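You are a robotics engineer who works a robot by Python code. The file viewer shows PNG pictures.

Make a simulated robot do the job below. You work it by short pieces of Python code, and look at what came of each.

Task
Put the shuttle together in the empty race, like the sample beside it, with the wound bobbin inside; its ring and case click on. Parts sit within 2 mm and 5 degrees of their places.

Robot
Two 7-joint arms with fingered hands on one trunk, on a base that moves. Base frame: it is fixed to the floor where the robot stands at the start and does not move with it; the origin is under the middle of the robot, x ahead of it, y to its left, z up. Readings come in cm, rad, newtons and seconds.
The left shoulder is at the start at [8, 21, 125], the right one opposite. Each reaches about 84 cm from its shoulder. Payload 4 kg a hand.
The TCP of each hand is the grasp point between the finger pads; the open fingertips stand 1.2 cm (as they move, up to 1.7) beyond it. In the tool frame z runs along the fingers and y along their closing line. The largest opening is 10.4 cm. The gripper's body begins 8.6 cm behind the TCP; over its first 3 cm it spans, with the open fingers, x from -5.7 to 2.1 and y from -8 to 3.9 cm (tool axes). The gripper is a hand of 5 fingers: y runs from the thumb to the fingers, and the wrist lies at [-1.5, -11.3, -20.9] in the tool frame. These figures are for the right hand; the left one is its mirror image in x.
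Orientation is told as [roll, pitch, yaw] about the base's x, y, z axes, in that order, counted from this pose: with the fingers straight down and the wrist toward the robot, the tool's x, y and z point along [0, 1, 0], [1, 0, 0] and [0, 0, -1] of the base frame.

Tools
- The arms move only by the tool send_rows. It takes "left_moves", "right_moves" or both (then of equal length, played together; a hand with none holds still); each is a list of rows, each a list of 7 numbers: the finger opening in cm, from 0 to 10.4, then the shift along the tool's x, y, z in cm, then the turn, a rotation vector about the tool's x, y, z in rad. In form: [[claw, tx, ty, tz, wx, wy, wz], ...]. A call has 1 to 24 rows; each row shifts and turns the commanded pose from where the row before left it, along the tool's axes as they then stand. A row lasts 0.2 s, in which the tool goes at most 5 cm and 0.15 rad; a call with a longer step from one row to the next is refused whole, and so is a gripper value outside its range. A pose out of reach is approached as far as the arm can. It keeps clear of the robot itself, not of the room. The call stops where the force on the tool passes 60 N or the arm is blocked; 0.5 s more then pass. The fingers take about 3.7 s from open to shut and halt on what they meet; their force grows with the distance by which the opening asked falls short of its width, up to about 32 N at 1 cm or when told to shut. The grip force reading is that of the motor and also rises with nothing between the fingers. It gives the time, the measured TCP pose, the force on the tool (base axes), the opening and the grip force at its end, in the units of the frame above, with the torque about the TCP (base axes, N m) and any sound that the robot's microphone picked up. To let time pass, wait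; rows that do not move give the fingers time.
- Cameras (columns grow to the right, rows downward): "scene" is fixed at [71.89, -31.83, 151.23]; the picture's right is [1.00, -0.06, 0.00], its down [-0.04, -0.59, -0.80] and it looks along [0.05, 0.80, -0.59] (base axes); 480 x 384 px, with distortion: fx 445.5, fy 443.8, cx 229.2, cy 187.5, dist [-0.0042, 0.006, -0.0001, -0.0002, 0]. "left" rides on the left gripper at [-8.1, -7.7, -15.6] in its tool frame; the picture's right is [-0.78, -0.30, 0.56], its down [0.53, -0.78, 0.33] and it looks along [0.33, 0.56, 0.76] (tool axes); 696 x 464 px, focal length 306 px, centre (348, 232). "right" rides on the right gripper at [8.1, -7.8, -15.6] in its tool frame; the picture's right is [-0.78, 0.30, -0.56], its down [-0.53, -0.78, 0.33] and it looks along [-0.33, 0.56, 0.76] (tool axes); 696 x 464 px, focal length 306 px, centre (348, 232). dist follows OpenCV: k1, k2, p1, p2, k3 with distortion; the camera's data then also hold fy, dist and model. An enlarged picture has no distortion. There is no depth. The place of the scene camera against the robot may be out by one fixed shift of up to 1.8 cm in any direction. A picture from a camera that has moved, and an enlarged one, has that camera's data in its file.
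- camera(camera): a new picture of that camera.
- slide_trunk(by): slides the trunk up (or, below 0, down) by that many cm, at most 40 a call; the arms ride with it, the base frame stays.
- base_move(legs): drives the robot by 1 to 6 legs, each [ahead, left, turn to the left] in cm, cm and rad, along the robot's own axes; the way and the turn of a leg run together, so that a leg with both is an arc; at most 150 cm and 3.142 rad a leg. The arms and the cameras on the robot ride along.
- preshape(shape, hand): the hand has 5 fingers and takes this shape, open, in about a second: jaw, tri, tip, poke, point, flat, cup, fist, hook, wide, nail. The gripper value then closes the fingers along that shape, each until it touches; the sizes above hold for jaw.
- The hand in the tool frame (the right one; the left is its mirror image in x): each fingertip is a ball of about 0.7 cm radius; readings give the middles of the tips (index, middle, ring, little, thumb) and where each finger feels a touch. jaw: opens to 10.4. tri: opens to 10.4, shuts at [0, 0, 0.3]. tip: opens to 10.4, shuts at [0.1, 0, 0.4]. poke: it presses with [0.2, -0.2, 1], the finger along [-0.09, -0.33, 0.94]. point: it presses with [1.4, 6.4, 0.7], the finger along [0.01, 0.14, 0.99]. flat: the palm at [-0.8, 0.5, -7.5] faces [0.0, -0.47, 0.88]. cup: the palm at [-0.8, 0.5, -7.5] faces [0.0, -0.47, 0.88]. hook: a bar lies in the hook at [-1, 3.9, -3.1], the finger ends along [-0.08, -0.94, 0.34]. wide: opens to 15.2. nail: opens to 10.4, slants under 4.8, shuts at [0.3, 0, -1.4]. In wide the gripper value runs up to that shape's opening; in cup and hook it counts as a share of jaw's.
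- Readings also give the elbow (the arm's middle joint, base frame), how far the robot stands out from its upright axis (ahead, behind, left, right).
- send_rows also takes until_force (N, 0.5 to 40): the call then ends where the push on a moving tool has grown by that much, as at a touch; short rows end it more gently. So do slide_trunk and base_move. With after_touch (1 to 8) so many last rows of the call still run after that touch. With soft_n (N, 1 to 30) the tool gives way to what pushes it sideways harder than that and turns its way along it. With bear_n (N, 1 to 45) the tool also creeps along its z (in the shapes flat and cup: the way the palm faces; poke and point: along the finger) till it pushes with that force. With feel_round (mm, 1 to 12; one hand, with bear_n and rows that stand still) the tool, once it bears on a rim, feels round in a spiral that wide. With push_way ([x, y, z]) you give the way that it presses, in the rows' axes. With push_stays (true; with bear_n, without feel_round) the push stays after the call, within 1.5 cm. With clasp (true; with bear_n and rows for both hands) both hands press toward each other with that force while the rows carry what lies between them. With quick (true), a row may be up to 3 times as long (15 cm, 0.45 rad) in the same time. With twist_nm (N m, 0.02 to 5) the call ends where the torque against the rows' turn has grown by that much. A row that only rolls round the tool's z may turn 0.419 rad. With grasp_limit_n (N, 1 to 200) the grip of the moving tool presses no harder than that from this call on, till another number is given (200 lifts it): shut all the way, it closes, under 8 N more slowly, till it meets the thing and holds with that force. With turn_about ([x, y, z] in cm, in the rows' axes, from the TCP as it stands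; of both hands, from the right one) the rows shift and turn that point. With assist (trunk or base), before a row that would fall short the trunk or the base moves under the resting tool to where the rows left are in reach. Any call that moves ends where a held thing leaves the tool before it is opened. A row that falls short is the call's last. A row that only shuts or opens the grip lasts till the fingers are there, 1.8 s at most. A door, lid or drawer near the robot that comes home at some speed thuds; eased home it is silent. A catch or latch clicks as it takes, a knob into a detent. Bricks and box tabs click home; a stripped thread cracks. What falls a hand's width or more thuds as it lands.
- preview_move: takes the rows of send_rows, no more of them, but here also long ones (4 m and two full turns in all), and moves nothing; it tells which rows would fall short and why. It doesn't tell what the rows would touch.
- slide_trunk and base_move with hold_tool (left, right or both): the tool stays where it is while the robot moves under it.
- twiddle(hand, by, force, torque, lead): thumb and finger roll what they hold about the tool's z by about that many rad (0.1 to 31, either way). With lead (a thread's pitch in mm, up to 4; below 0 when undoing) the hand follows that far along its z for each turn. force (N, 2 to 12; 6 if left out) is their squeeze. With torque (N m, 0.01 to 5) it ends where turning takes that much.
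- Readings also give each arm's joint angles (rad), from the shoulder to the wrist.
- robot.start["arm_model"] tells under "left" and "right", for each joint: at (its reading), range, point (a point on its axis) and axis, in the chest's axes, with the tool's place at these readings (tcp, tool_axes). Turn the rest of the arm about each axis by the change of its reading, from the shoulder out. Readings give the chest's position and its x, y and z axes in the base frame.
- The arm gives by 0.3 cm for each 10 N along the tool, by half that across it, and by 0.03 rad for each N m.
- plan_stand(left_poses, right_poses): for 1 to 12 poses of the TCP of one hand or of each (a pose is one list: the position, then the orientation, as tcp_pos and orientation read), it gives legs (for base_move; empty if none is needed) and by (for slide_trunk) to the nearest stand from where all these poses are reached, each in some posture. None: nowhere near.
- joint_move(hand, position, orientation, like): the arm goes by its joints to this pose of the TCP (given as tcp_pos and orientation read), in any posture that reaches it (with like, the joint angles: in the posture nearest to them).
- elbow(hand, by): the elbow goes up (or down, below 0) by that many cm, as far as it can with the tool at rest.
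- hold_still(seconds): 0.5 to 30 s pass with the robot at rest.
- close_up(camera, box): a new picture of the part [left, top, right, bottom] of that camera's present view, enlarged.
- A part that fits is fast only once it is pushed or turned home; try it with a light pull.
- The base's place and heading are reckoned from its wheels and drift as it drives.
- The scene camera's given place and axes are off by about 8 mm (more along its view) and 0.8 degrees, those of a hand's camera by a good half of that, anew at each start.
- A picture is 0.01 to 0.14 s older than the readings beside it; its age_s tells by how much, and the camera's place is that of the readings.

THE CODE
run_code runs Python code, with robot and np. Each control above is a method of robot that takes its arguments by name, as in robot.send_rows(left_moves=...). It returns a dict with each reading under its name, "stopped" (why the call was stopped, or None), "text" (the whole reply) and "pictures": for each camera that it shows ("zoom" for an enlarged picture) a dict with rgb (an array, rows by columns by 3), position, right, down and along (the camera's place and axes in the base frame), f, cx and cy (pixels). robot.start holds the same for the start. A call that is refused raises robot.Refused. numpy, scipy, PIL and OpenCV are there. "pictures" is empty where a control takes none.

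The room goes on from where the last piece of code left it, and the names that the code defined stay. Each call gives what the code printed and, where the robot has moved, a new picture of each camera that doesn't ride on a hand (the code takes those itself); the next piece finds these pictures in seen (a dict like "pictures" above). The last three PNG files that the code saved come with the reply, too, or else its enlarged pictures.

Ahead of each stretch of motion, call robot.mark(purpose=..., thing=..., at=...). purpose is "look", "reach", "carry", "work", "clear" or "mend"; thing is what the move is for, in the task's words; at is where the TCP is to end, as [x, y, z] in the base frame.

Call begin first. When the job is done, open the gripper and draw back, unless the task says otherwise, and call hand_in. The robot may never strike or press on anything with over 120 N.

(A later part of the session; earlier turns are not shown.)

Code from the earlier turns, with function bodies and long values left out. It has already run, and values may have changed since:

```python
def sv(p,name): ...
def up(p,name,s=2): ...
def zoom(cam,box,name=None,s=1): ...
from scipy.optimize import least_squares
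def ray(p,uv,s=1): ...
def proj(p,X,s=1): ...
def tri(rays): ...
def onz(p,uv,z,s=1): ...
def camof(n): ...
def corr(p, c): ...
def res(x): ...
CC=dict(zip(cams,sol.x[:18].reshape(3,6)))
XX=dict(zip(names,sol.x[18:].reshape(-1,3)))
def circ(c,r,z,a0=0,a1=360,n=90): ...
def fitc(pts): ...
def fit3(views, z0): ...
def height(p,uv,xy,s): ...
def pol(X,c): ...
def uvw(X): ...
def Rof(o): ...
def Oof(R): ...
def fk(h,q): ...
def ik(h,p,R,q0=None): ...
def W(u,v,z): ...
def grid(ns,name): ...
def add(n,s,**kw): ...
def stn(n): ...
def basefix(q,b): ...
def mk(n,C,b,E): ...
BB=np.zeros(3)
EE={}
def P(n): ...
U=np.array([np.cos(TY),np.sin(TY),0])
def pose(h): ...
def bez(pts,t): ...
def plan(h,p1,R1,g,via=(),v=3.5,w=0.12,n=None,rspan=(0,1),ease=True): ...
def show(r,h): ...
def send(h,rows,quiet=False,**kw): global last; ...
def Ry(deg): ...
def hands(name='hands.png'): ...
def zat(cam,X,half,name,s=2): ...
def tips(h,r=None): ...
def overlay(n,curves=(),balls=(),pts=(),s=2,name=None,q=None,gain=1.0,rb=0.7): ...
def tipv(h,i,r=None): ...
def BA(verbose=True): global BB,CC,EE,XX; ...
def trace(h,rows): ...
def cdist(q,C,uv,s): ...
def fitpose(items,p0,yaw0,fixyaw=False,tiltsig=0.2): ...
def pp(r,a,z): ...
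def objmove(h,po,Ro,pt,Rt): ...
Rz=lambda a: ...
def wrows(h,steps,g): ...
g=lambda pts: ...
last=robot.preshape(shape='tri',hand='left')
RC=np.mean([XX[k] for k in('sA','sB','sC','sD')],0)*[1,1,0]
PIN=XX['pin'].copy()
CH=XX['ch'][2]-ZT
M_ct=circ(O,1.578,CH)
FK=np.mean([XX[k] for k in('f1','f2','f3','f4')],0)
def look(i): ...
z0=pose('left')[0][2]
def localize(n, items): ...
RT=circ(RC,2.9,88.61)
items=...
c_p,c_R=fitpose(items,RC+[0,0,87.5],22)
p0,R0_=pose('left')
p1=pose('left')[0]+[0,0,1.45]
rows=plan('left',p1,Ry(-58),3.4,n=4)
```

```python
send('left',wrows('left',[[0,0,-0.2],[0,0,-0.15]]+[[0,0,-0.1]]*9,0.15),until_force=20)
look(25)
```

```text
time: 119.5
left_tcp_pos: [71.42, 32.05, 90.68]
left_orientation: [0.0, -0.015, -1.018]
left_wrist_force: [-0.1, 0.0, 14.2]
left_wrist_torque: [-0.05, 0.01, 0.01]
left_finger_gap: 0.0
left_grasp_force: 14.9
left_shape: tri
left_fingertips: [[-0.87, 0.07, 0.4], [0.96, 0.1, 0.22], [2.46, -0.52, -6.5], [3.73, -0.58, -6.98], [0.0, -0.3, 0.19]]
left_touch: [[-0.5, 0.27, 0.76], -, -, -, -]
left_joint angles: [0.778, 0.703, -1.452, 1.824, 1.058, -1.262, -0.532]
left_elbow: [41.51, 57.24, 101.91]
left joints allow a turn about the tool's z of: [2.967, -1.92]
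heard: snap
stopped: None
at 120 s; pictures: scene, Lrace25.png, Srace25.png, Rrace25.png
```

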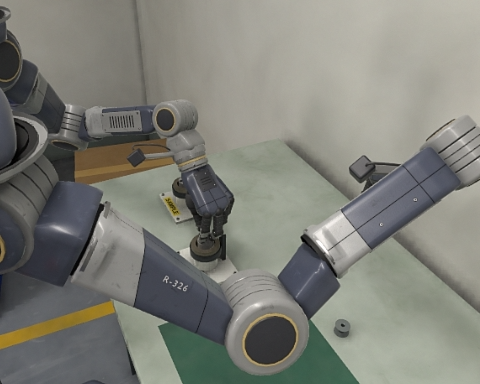

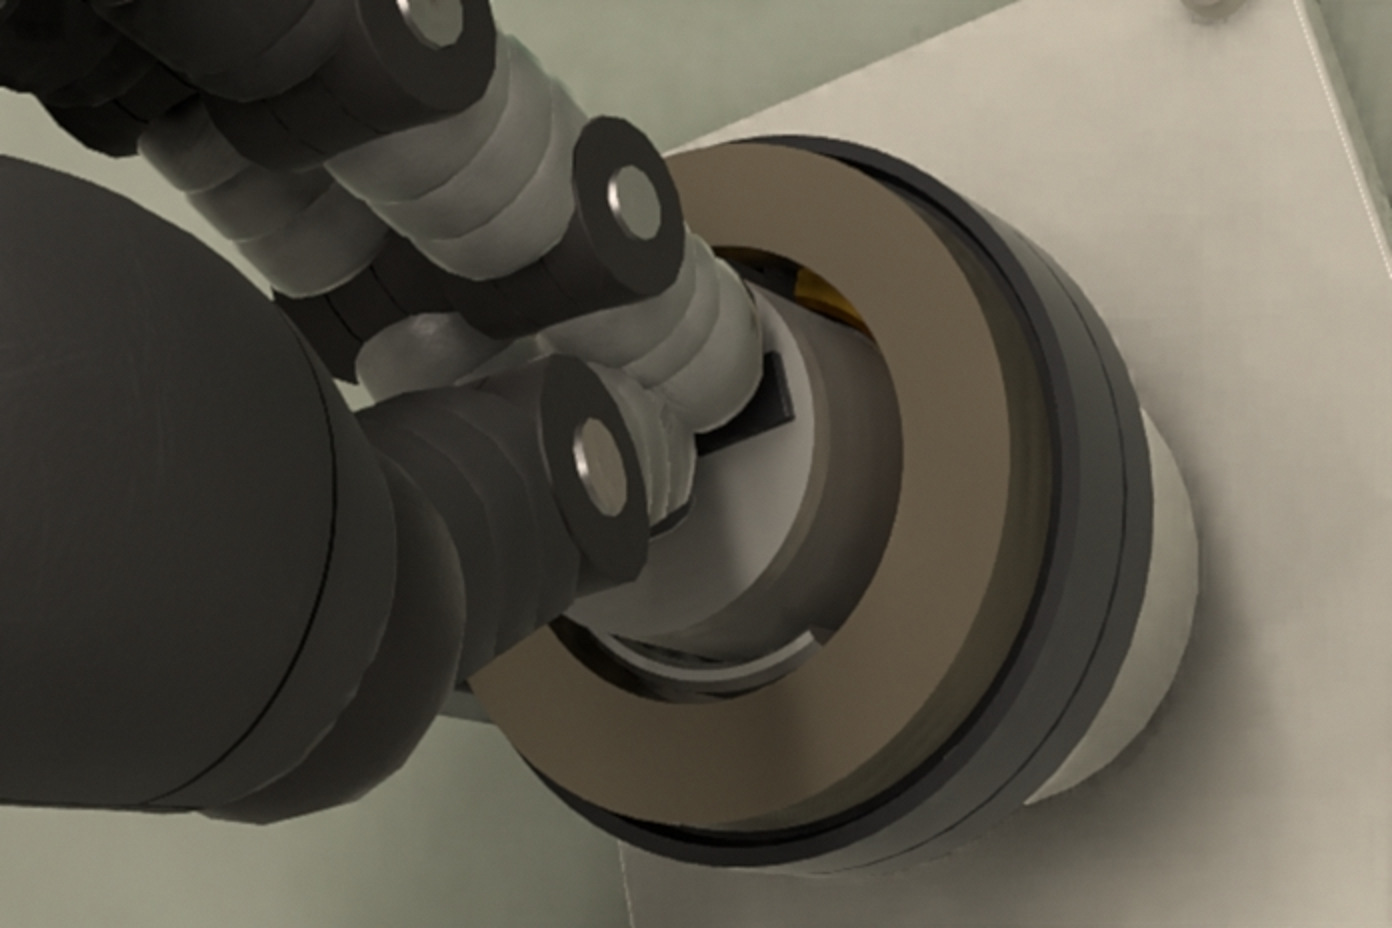

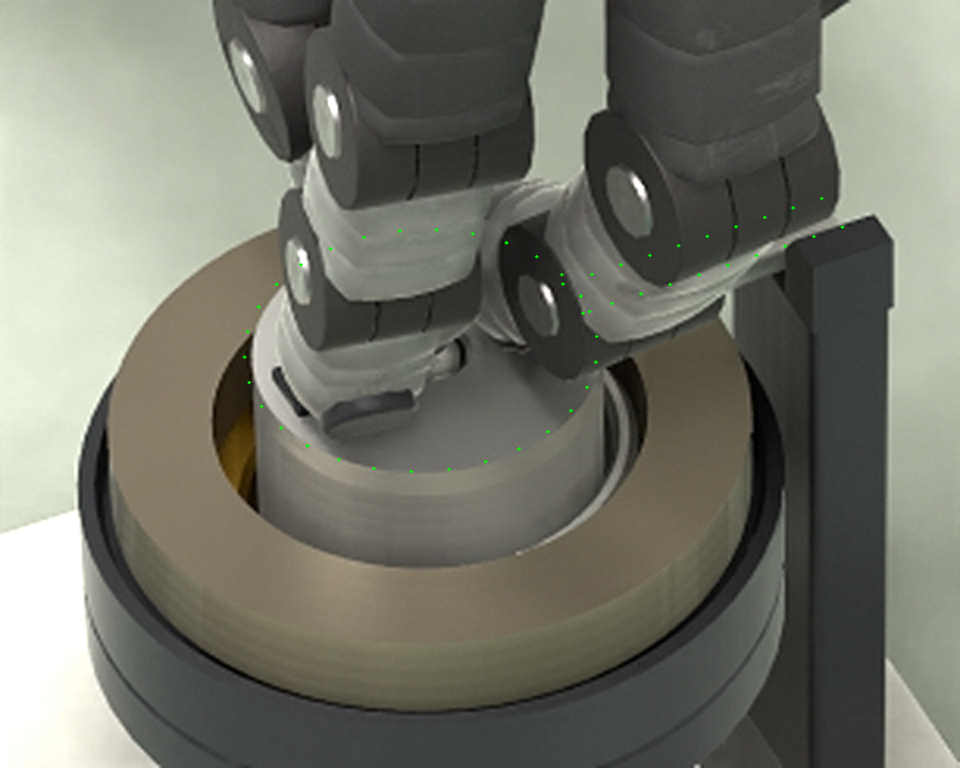

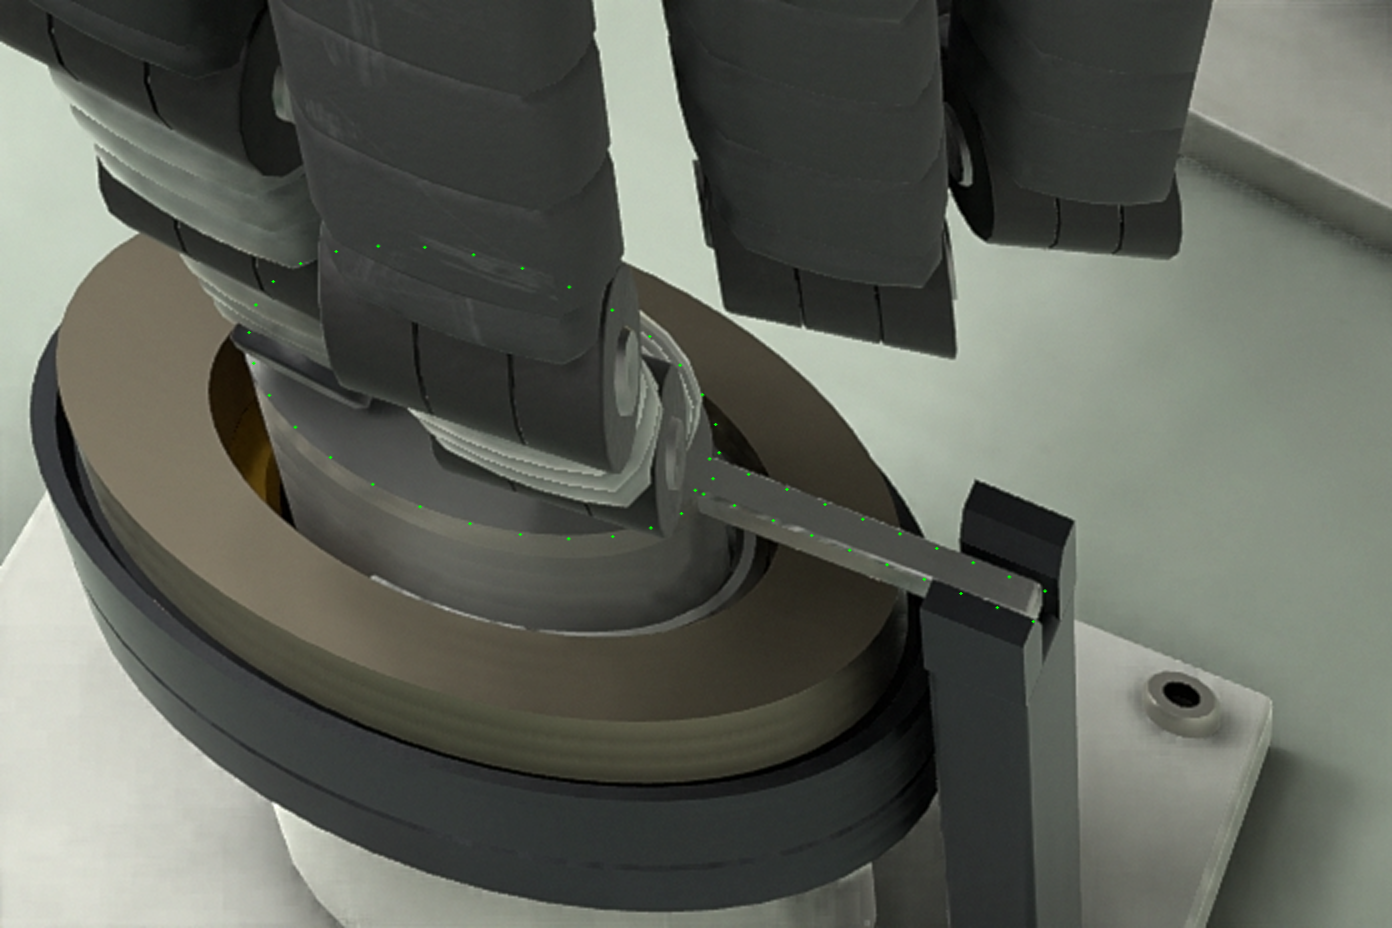

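```python
robot.mark(purpose='work',thing='case',at=[71.25,32.12,90.0])
send('left',wrows('left',[[0,0,0.5],[0,0,0.45]],0.15)+wrows('left',[[0,0,0.15],[0,0,0]],3.5),quiet=True,grasp_limit_n=10)
send('left',wrows('left',[[0,0,-0.4],[0,0,-0.4],[0,0,-0.25],[0,0,-0.15]],3.5)+wrows('left',[[0,0,0]]*3,0))
zat('scene',RC+[0,0,88.6]+0.6*U,3.4,'Spre')
send('left',wrows('left',[[0,0,0.1],[0,0,0.1]]+[[0,0,0]]*3,0))
look(26)
```

```text
time: 123.5
left_tcp_pos: [71.26, 32.08, 90.26]
left_orientation: [0.001, -0.009, -1.018]
left_wrist_force: [-0.1, 0.7, 7.2]
left_mean force: [-0.15, 0.32, 4.98]
left_wrist_torque: [0.05, 0.06, 0.06]
left_finger_gap: 2.2
left_grasp_force: 8.8
left_shape: tri
left_fingertips: [[-0.91, 1.37, 0.2], [0.87, 1.66, 0.25], [2.51, -0.65, -6.24], [3.59, -0.69, -6.8], [0.06, -1.55, 0.11]]
left_touch: [[-0.77, 1.25, 0.79], [0.49, 1.42, 0.99], -, -, [0.23, -1.56, 0.85]]
left_joint angles: [0.782, 0.696, -1.457, 1.822, 1.047, -1.264, -0.534]
left_elbow: [41.66, 57.29, 101.87]
left joints allow a turn about the tool's z of: [2.967, -1.92]
stopped: None

time: 124.6
left_tcp_pos: [71.27, 32.07, 90.3]
left_orientation: [0.0, -0.011, -1.018]
left_wrist_force: [-0.6, -0.5, 3.3]
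left_mean force: [-0.15, 0.13, 3.42]
left_wrist_torque: [-0.03, 0.04, 0.01]
left_finger_gap: 2.04
left_grasp_force: 9.9
left_shape: tri
left_fingertips: [[-0.77, 1.26, 0.25], [0.87, 1.66, 0.25], [2.44, -0.52, -6.51], [3.68, -0.55, -6.92], [0.04, -1.53, 0.18]]
left_touch: [[-0.82, 1.2, 0.9], [0.49, 1.34, 0.95], -, -, [0.2, -1.57, 1.0]]
left_joint angles: [0.782, 0.696, -1.456, 1.822, 1.049, -1.265, -0.536]
left_elbow: [41.66, 57.29, 101.87]
left joints allow a turn about the tool's z of: [2.967, -1.92]
stopped: None
at 125 s; pictures: scene, Lrace26.png, Srace26.png, Rrace26.png
```

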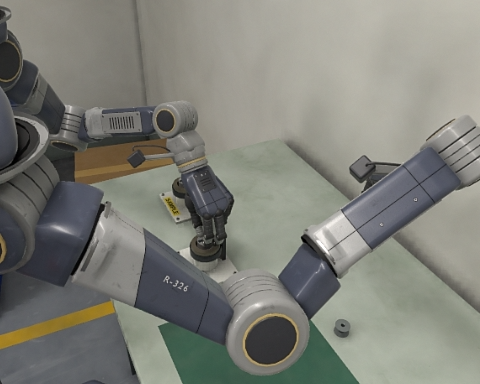

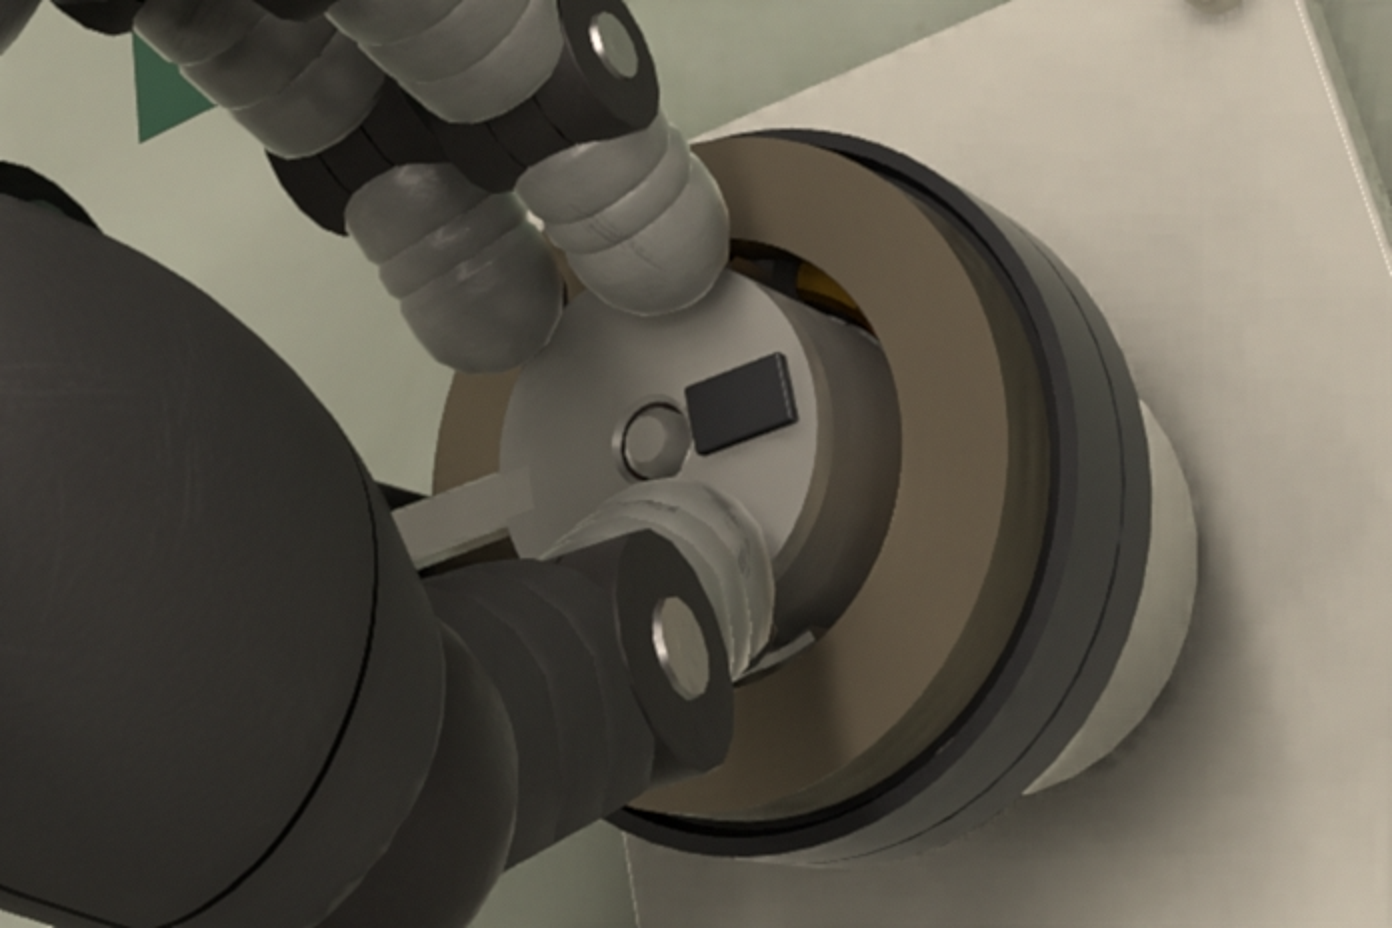

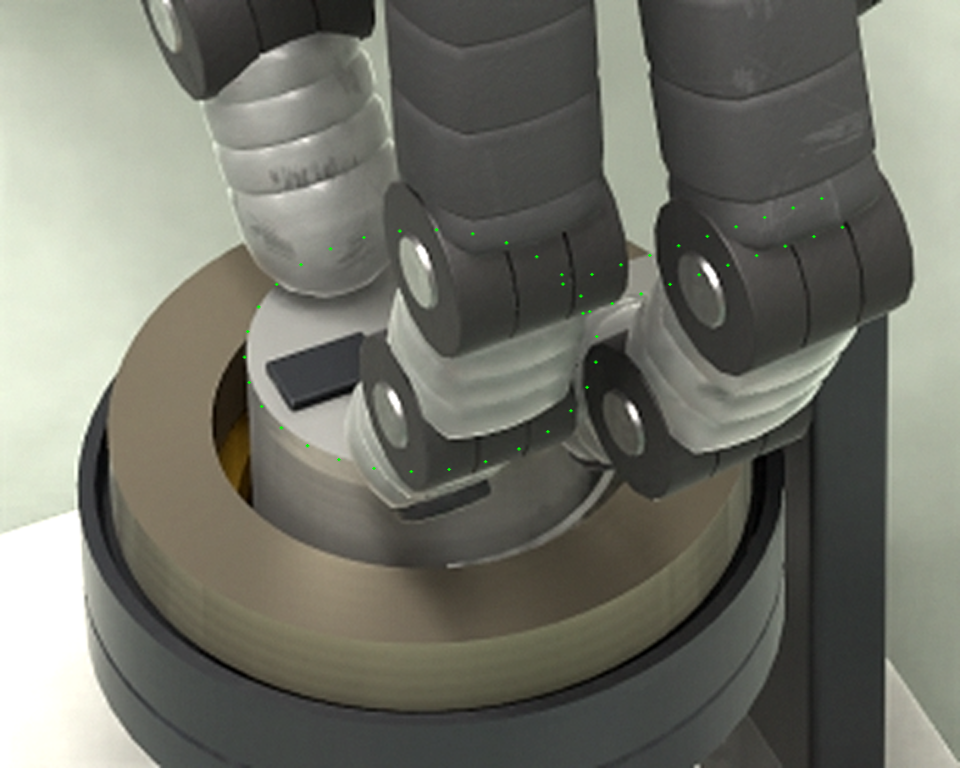

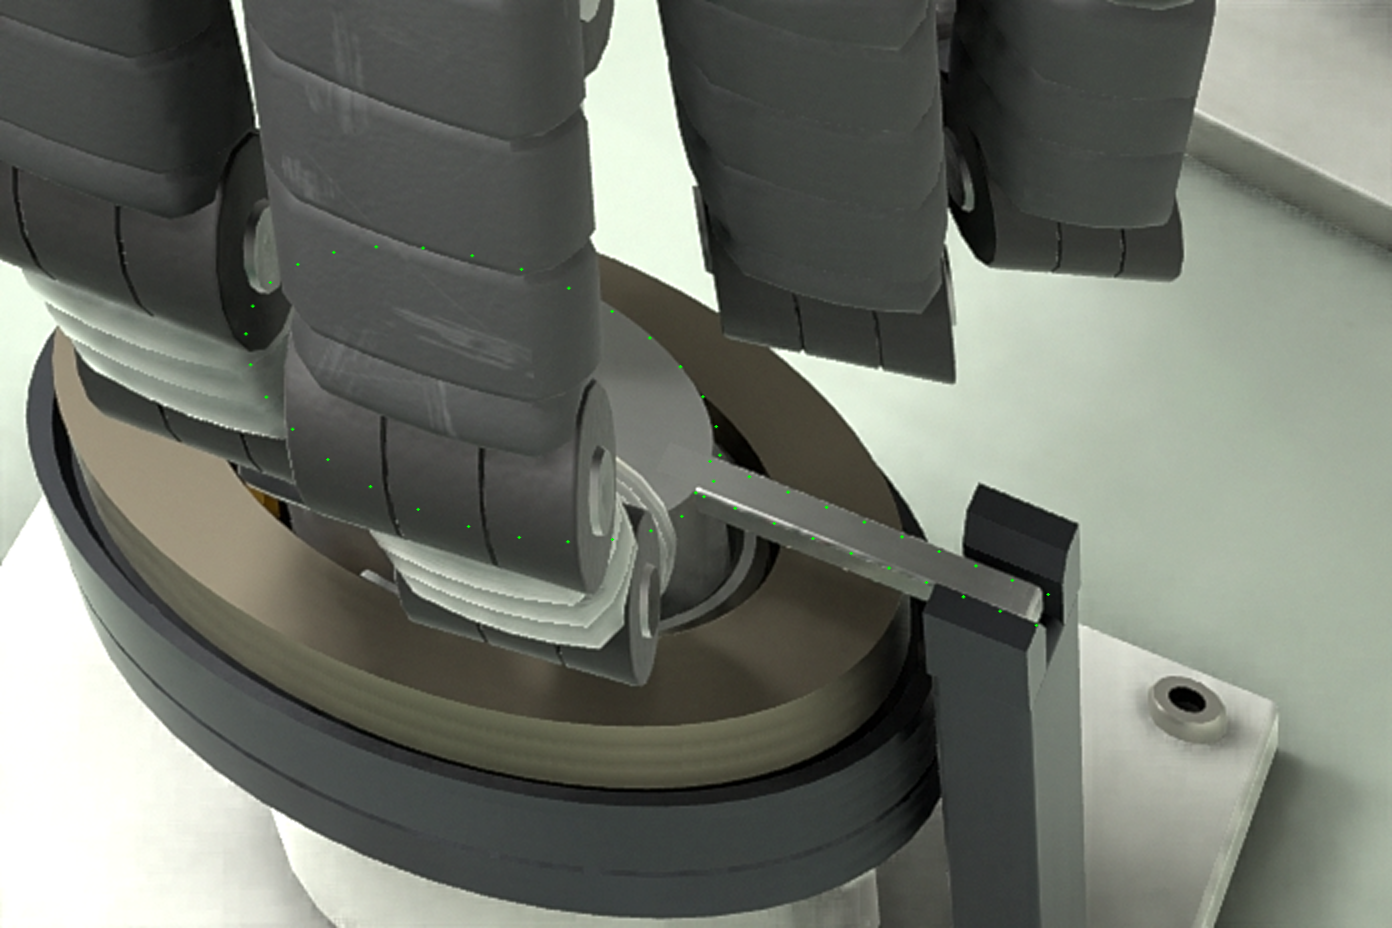

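```python
robot.mark(purpose='mend',thing='case',at=[71.25,32.1,89.85])
send('left',wrows('left',[[0,0,0],[0,0,-0.15],[0,0,-0.13]],3.5)+wrows('left',[[0,0,0]]*4,0))
if max(t[2] for t in np.array(last['left_fingertips'])[[0,1,4]])>0 and last['left_finger_gap']>2.25:
    robot.mark(purpose='work',thing='case',at=[71.25,32.1,90.0])
    send('left',wrows('left',[[0,0,0.1],[0,0,0.1],[0,0,0.07]]+[[0,0,0]]*3,0))
look(27)
```

```text
time: 127.7
left_tcp_pos: [71.19, 32.19, 89.93]
left_orientation: [0.001, -0.008, -1.02]
left_wrist_force: [0.6, 0.4, 1.2]
left_mean force: [-0.12, 0.26, 1.23]
left_wrist_torque: [0.03, 0.02, 0.02]
left_finger_gap: 2.55
left_grasp_force: 7.2
left_shape: tri
left_fingertips: [[-0.85, 1.71, 0.25], [0.9, 1.92, 0.39], [2.45, -0.68, -6.3], [3.57, -0.72, -6.77], [0.01, -2.11, 0.32]]
left_touch: [[-0.65, 1.34, 0.37], [0.72, 1.42, 0.39], -, -, [0.06, -1.58, 0.4]]
left_joint angles: [0.791, 0.688, -1.468, 1.82, 1.04, -1.258, -0.543]
left_elbow: [41.29, 56.92, 101.79]
left joints allow a turn about the tool's z of: [2.967, -1.92]
stopped: None

time: 129.4
left_tcp_pos: [71.17, 32.09, 90.32]
left_orientation: [0.001, -0.01, -1.017]
left_wrist_force: [0.0, 0.9, 4.5]
left_mean force: [-0.04, 0.66, 4.81]
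left_wrist_torque: [-0.01, 0.01, -0.02]
left_finger_gap: 2.05
left_grasp_force: 10.0
left_shape: tri
left_fingertips: [[-0.89, 1.44, 0.29], [0.92, 1.66, 0.35], [2.54, -0.55, -6.16], [3.56, -0.66, -6.85], [0.0, -1.54, 0.24]]
left_touch: [[-0.86, 1.23, 0.84], [0.53, 1.49, 0.99], -, -, [0.12, -1.43, 0.84]]
left_joint angles: [0.784, 0.696, -1.456, 1.824, 1.047, -1.265, -0.536]
left_elbow: [41.46, 57.09, 101.95]
left joints allow a turn about the tool's z of: [2.967, -1.92]
stopped: None
at 129 s; pictures: scene, Lrace27.png, Srace27.png, Rrace27.png
```

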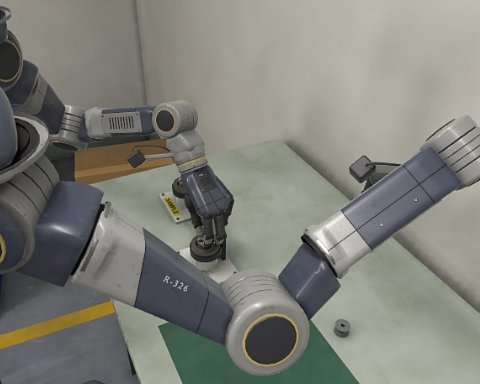

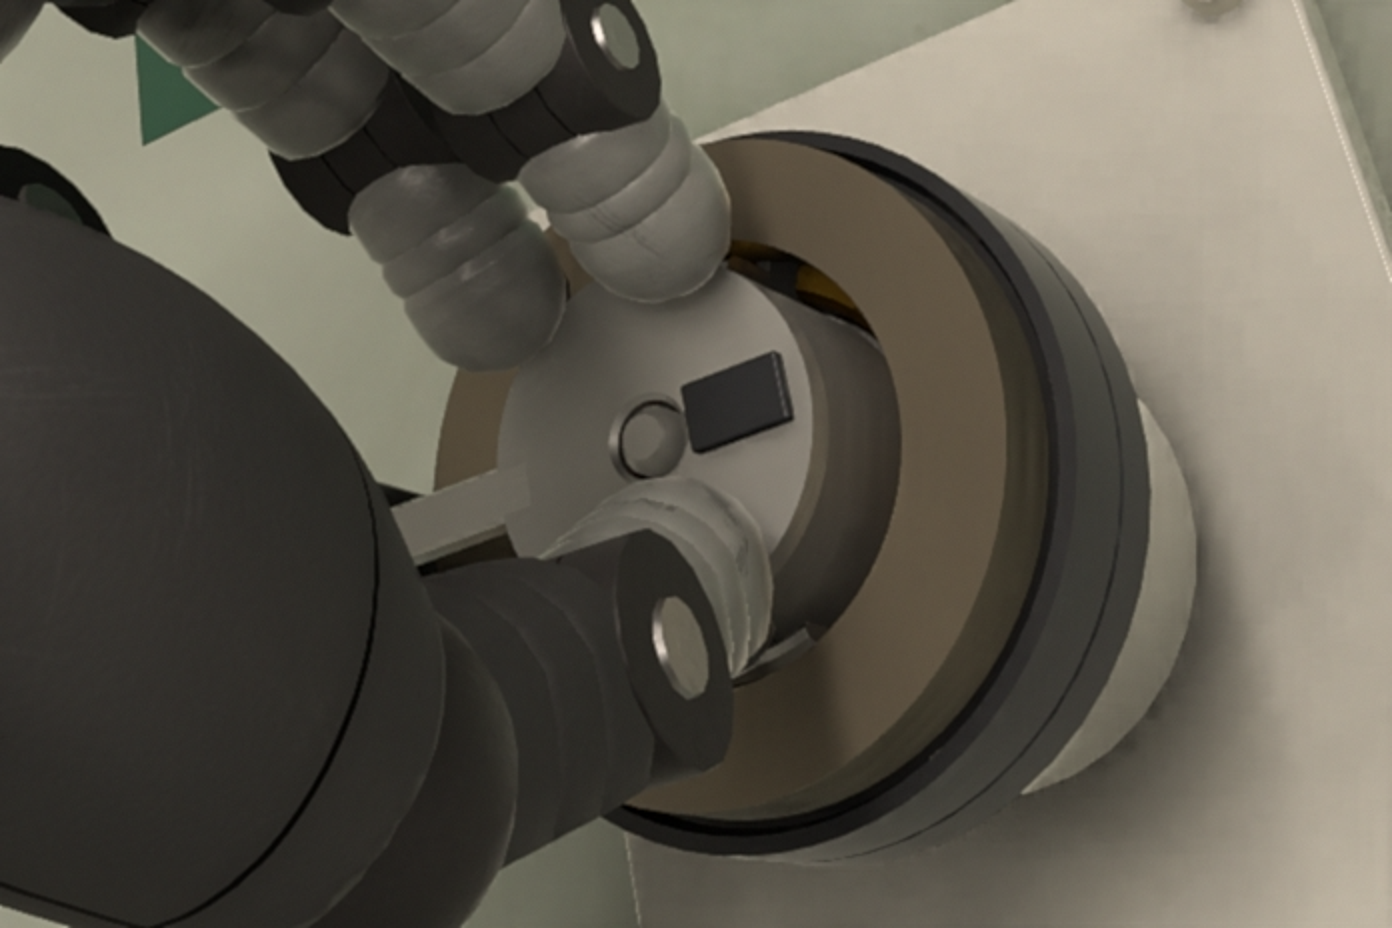

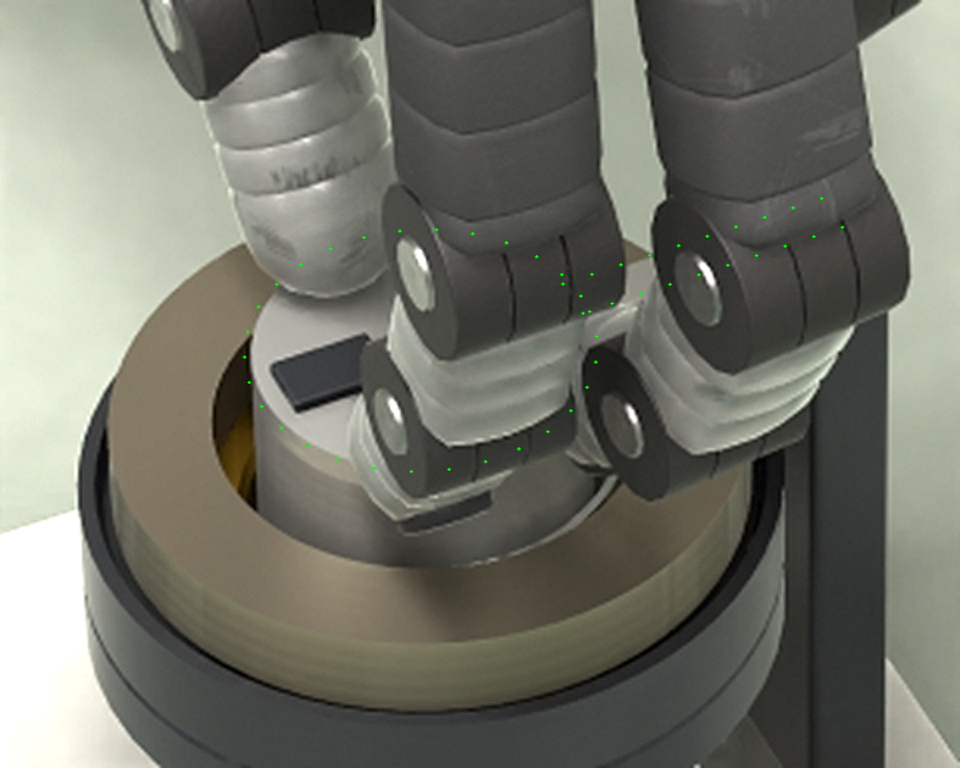

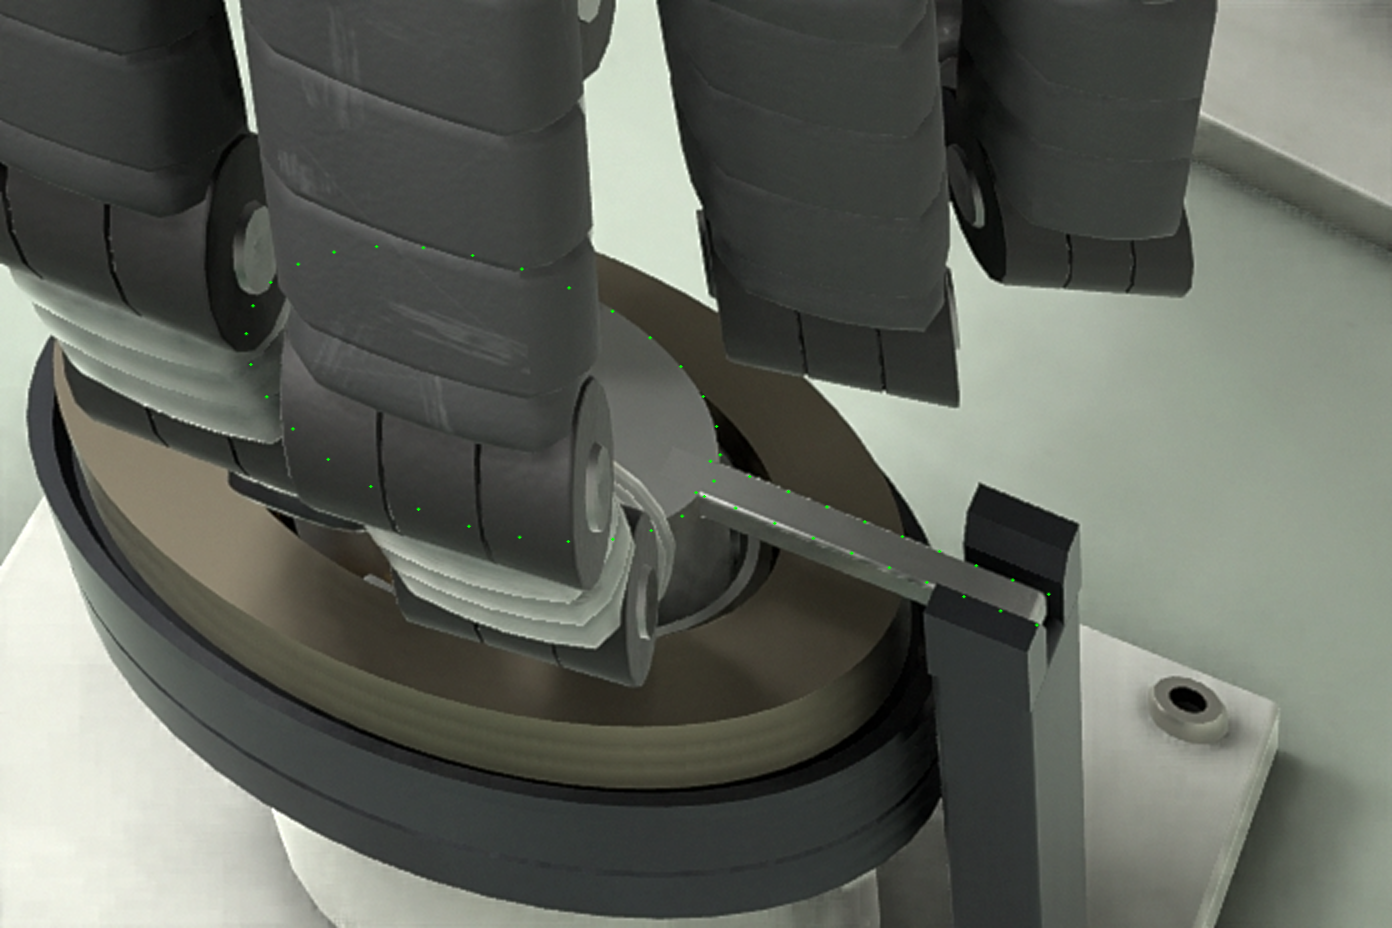

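```python
p0=pose('left')[0];p1=W(1,5,101)
robot.mark(purpose='clear',thing='case',at=p1.tolist())
rows=wrows('left',[[0,0,0]],4.0)+plan('left',p1,Ry(-45),5.0,via=[p0+[0,0,6]],v=2.5,rspan=(0.25,1))
send('left',rows)
zat('scene',RC+[0,0,88.4]+0.5*U,3.6,'Sfin');zat('left',RC+[0,0,88.4],5.0,'Lfin');zat('right',RC+[0,0,88.6],4.4,'Rfin');
```

```text
time: 132.4
left_tcp_pos: [70.41, 37.17, 100.8]
left_orientation: [-0.005, 0.006, -0.785]
left_wrist_force: [-0.1, -0.1, 0.0]
left_wrist_torque: [0.0, 0.01, 0.01]
left_finger_gap: 5.0
left_grasp_force: 0.1
left_shape: tri
left_fingertips: [[-0.89, 3.24, 0.46], [0.91, 3.16, 0.44], [2.44, -0.69, -5.5], [3.63, -0.86, -6.26], [0.0, -3.39, 0.32]]
left_joint angles: [0.806, 0.885, -1.215, 2.018, 1.155, -1.485, -0.202]
left_elbow: [42.85, 60.65, 105.37]
left joints allow a turn about the tool's z of: [3.142, -1.222]
stopped: None
at 132 s; pictures: scene, Sfin.png, Lfin.png, Rfin.png
```

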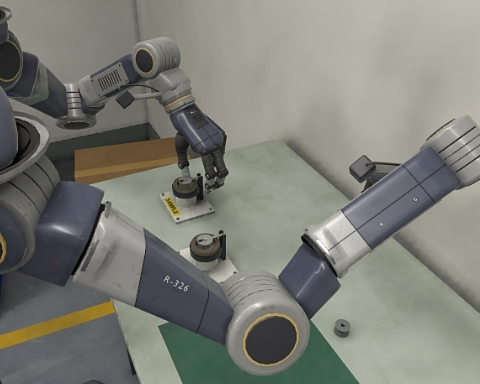

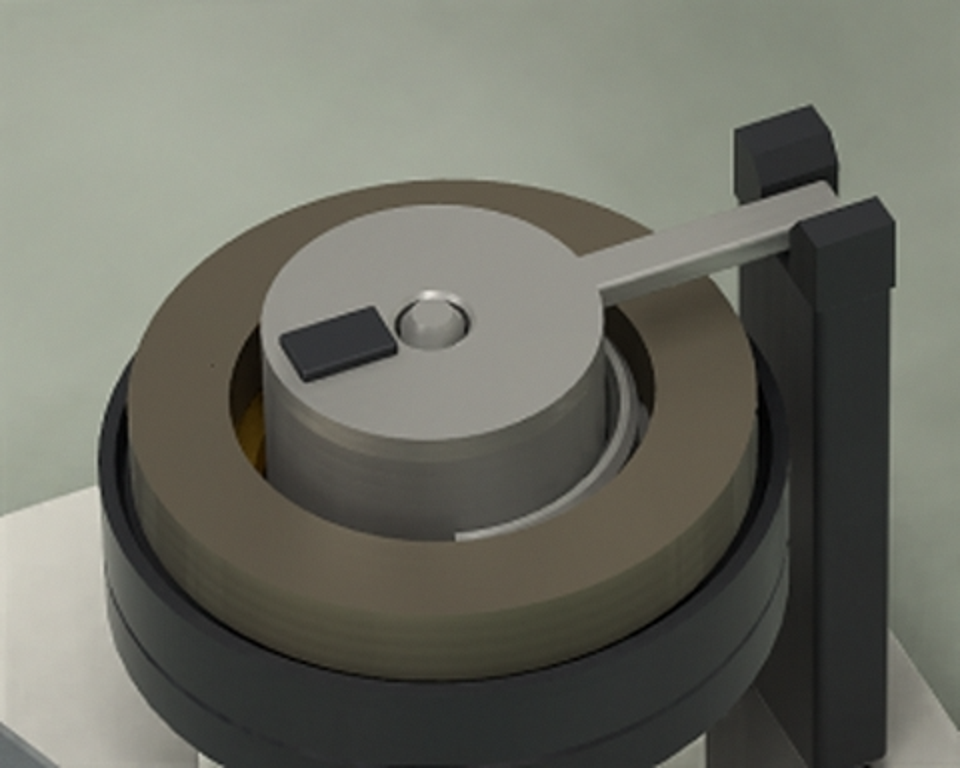

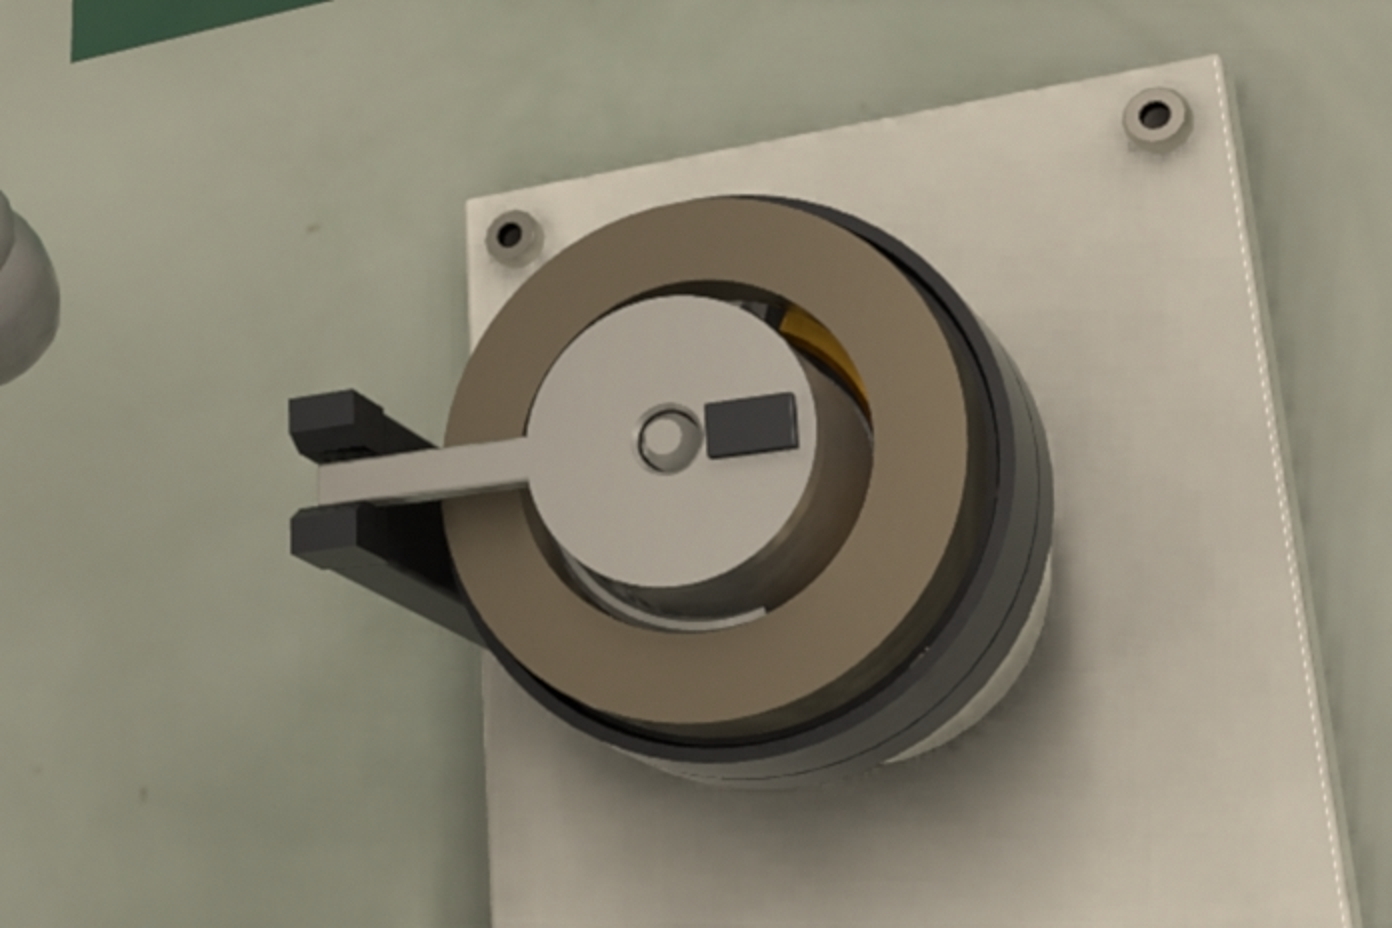

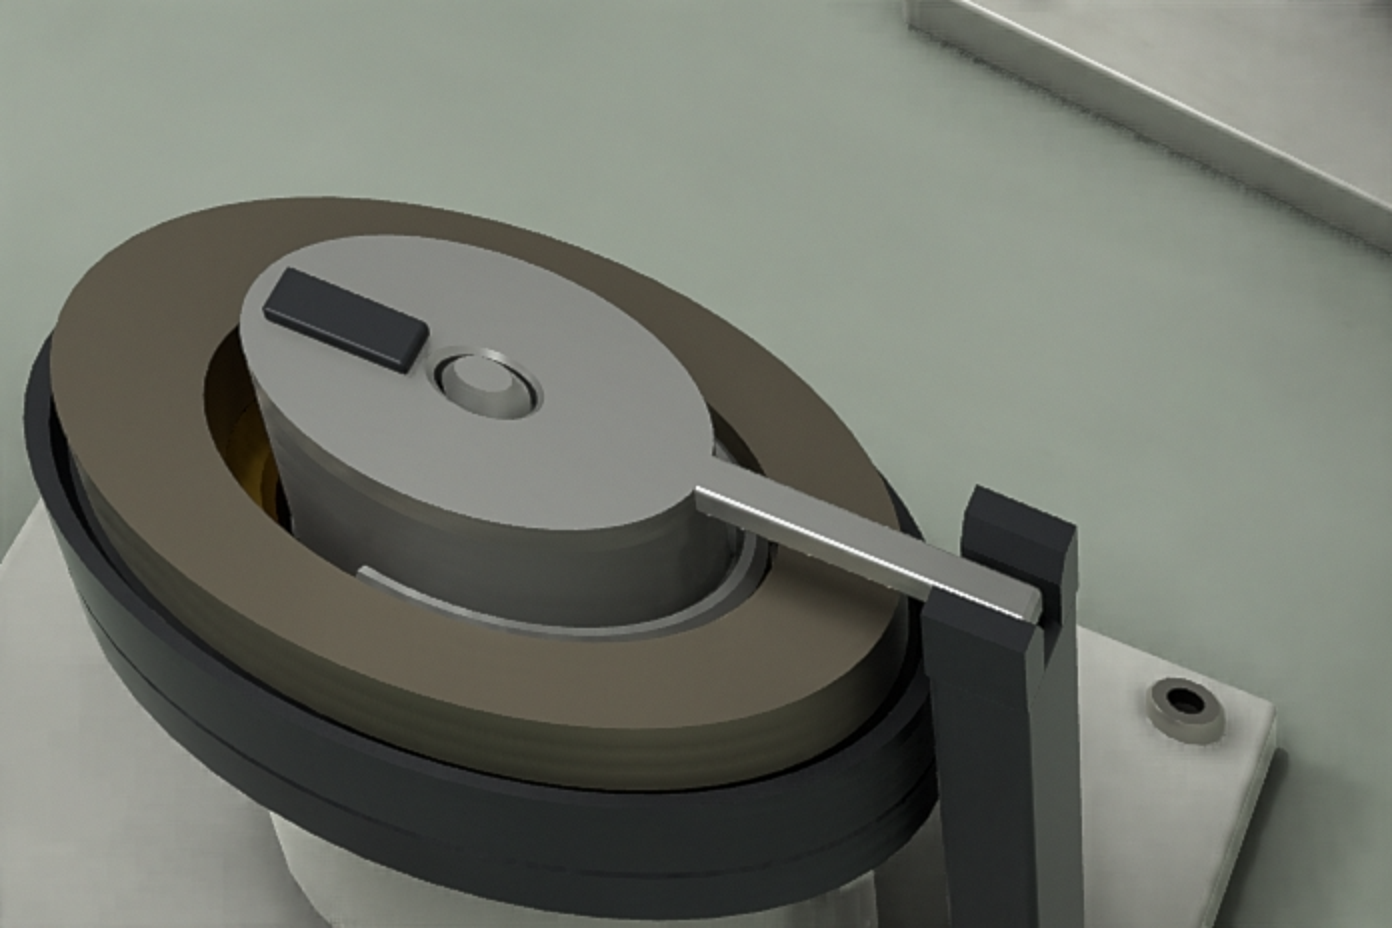

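```python
localize('Lfin',[(XX['sC'],(509,234)),(XX['sB'],(1154,115)),(XX['sp3'],(312,229)),(XX['f3'],(289,400)),(XX['f4'],(352,389)),(XX['f2'],(291,553)),(XX['f1'],(356,544))])
ct=fit3([(P('Sfin'),2,[(261,320),(435,204),(603,320),(432,440)]),(P('Lfin'),2,[(685,295),(817,430),(660,587),(545,372)]),(P('Rfin'),2,[(240,320),(385,234),(714,435),(570,530)])],89.5)[0]
rt=fit3([(P('Sfin'),2,[(128,400),(445,179),(757,395),(440,616)]),(P('Lfin'),2,[(725,197),(968,445),(685,723),(470,360)]),(P('Rfin'),2,[(51,365),(325,196),(640,728)])],88.6)[0]
print('case top',ct[:3]-RC,'(sample 89.467)','ring top',rt[:3]-RC,'(sample 88.617)')
tipc=(onz(P('Lfin'),(318,464),ct[2],2)+onz(P('Lfin'),(319,506),ct[2],2))/2
print('case angle',pol(tipc,ct),'fork',pol(FK,RC))
w1=tri([ray(P('Sfin'),(455,536),2),ray(P('Rfin'),(362,570),2)])[0];w2=onz(P('Lfin'),(764,610),w1[2],2)
print('hook wall ends',w1[2],pol(w1,ct),pol(w2,ct),'middle',(pol(w1,ct)[1]+pol(w2,ct)[1])/2)
print('sample wall end',pol(onz(P('Lsample1'),(677,444),w1[2],2),XX['spin']))
```

```text
station [-0.003  0.067 -0.046 -0.001  0.001  0.   ] [ 0.2  0.1  0.1  0.2  0.3 -0.5 -0.6 -1.  -0.2 -0.5  0.4  0.6 -0.   1.3]
case top [-0.103  0.031 89.496] (sample 89.467) ring top [-0.034 -0.015 88.64 ] (sample 88.617)
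case angle (np.float64(4.08), np.float64(22.1)) fork (np.float64(3.814), np.float64(22.1))
hook wall ends 88.51498739749111 (np.float64(1.84), np.float64(-84.8)) (np.float64(1.803), np.float64(130.2)) middle 22.699999999999996
sample wall end (np.float64(1.806), np.float64(130.9))
at 132 s; pictures: none, as the robot has not moved
```

```python
pt,e=tri([ray(P('Lfin'),(661,436),2),ray(P('Sfin'),(431,314),2)]);print('stud top',pt-RC,e,'sample',XX['spin'][2])
for z in(88.29,88.4):
    a=pol(onz(P('Sfin'),(455,536),z,2),pt);b=pol(onz(P('Lfin'),(764,610),z,2),pt);print(z,a,b,(a[1]+b[1])/2)
```

```text
stud top [-0.063  0.06  89.537] [0.02, 0.02] sample 89.54829939347691
88.29 (np.float64(1.639), np.float64(-85.5)) (np.float64(1.73), np.float64(130.2)) 22.349999999999994
88.4 (np.float64(1.752), np.float64(-85.8)) (np.float64(1.768), np.float64(131.0)) 22.6
at 132 s; pictures: none, as the robot has not moved
```

Request:
hand_in()

```text
Handed in.
```

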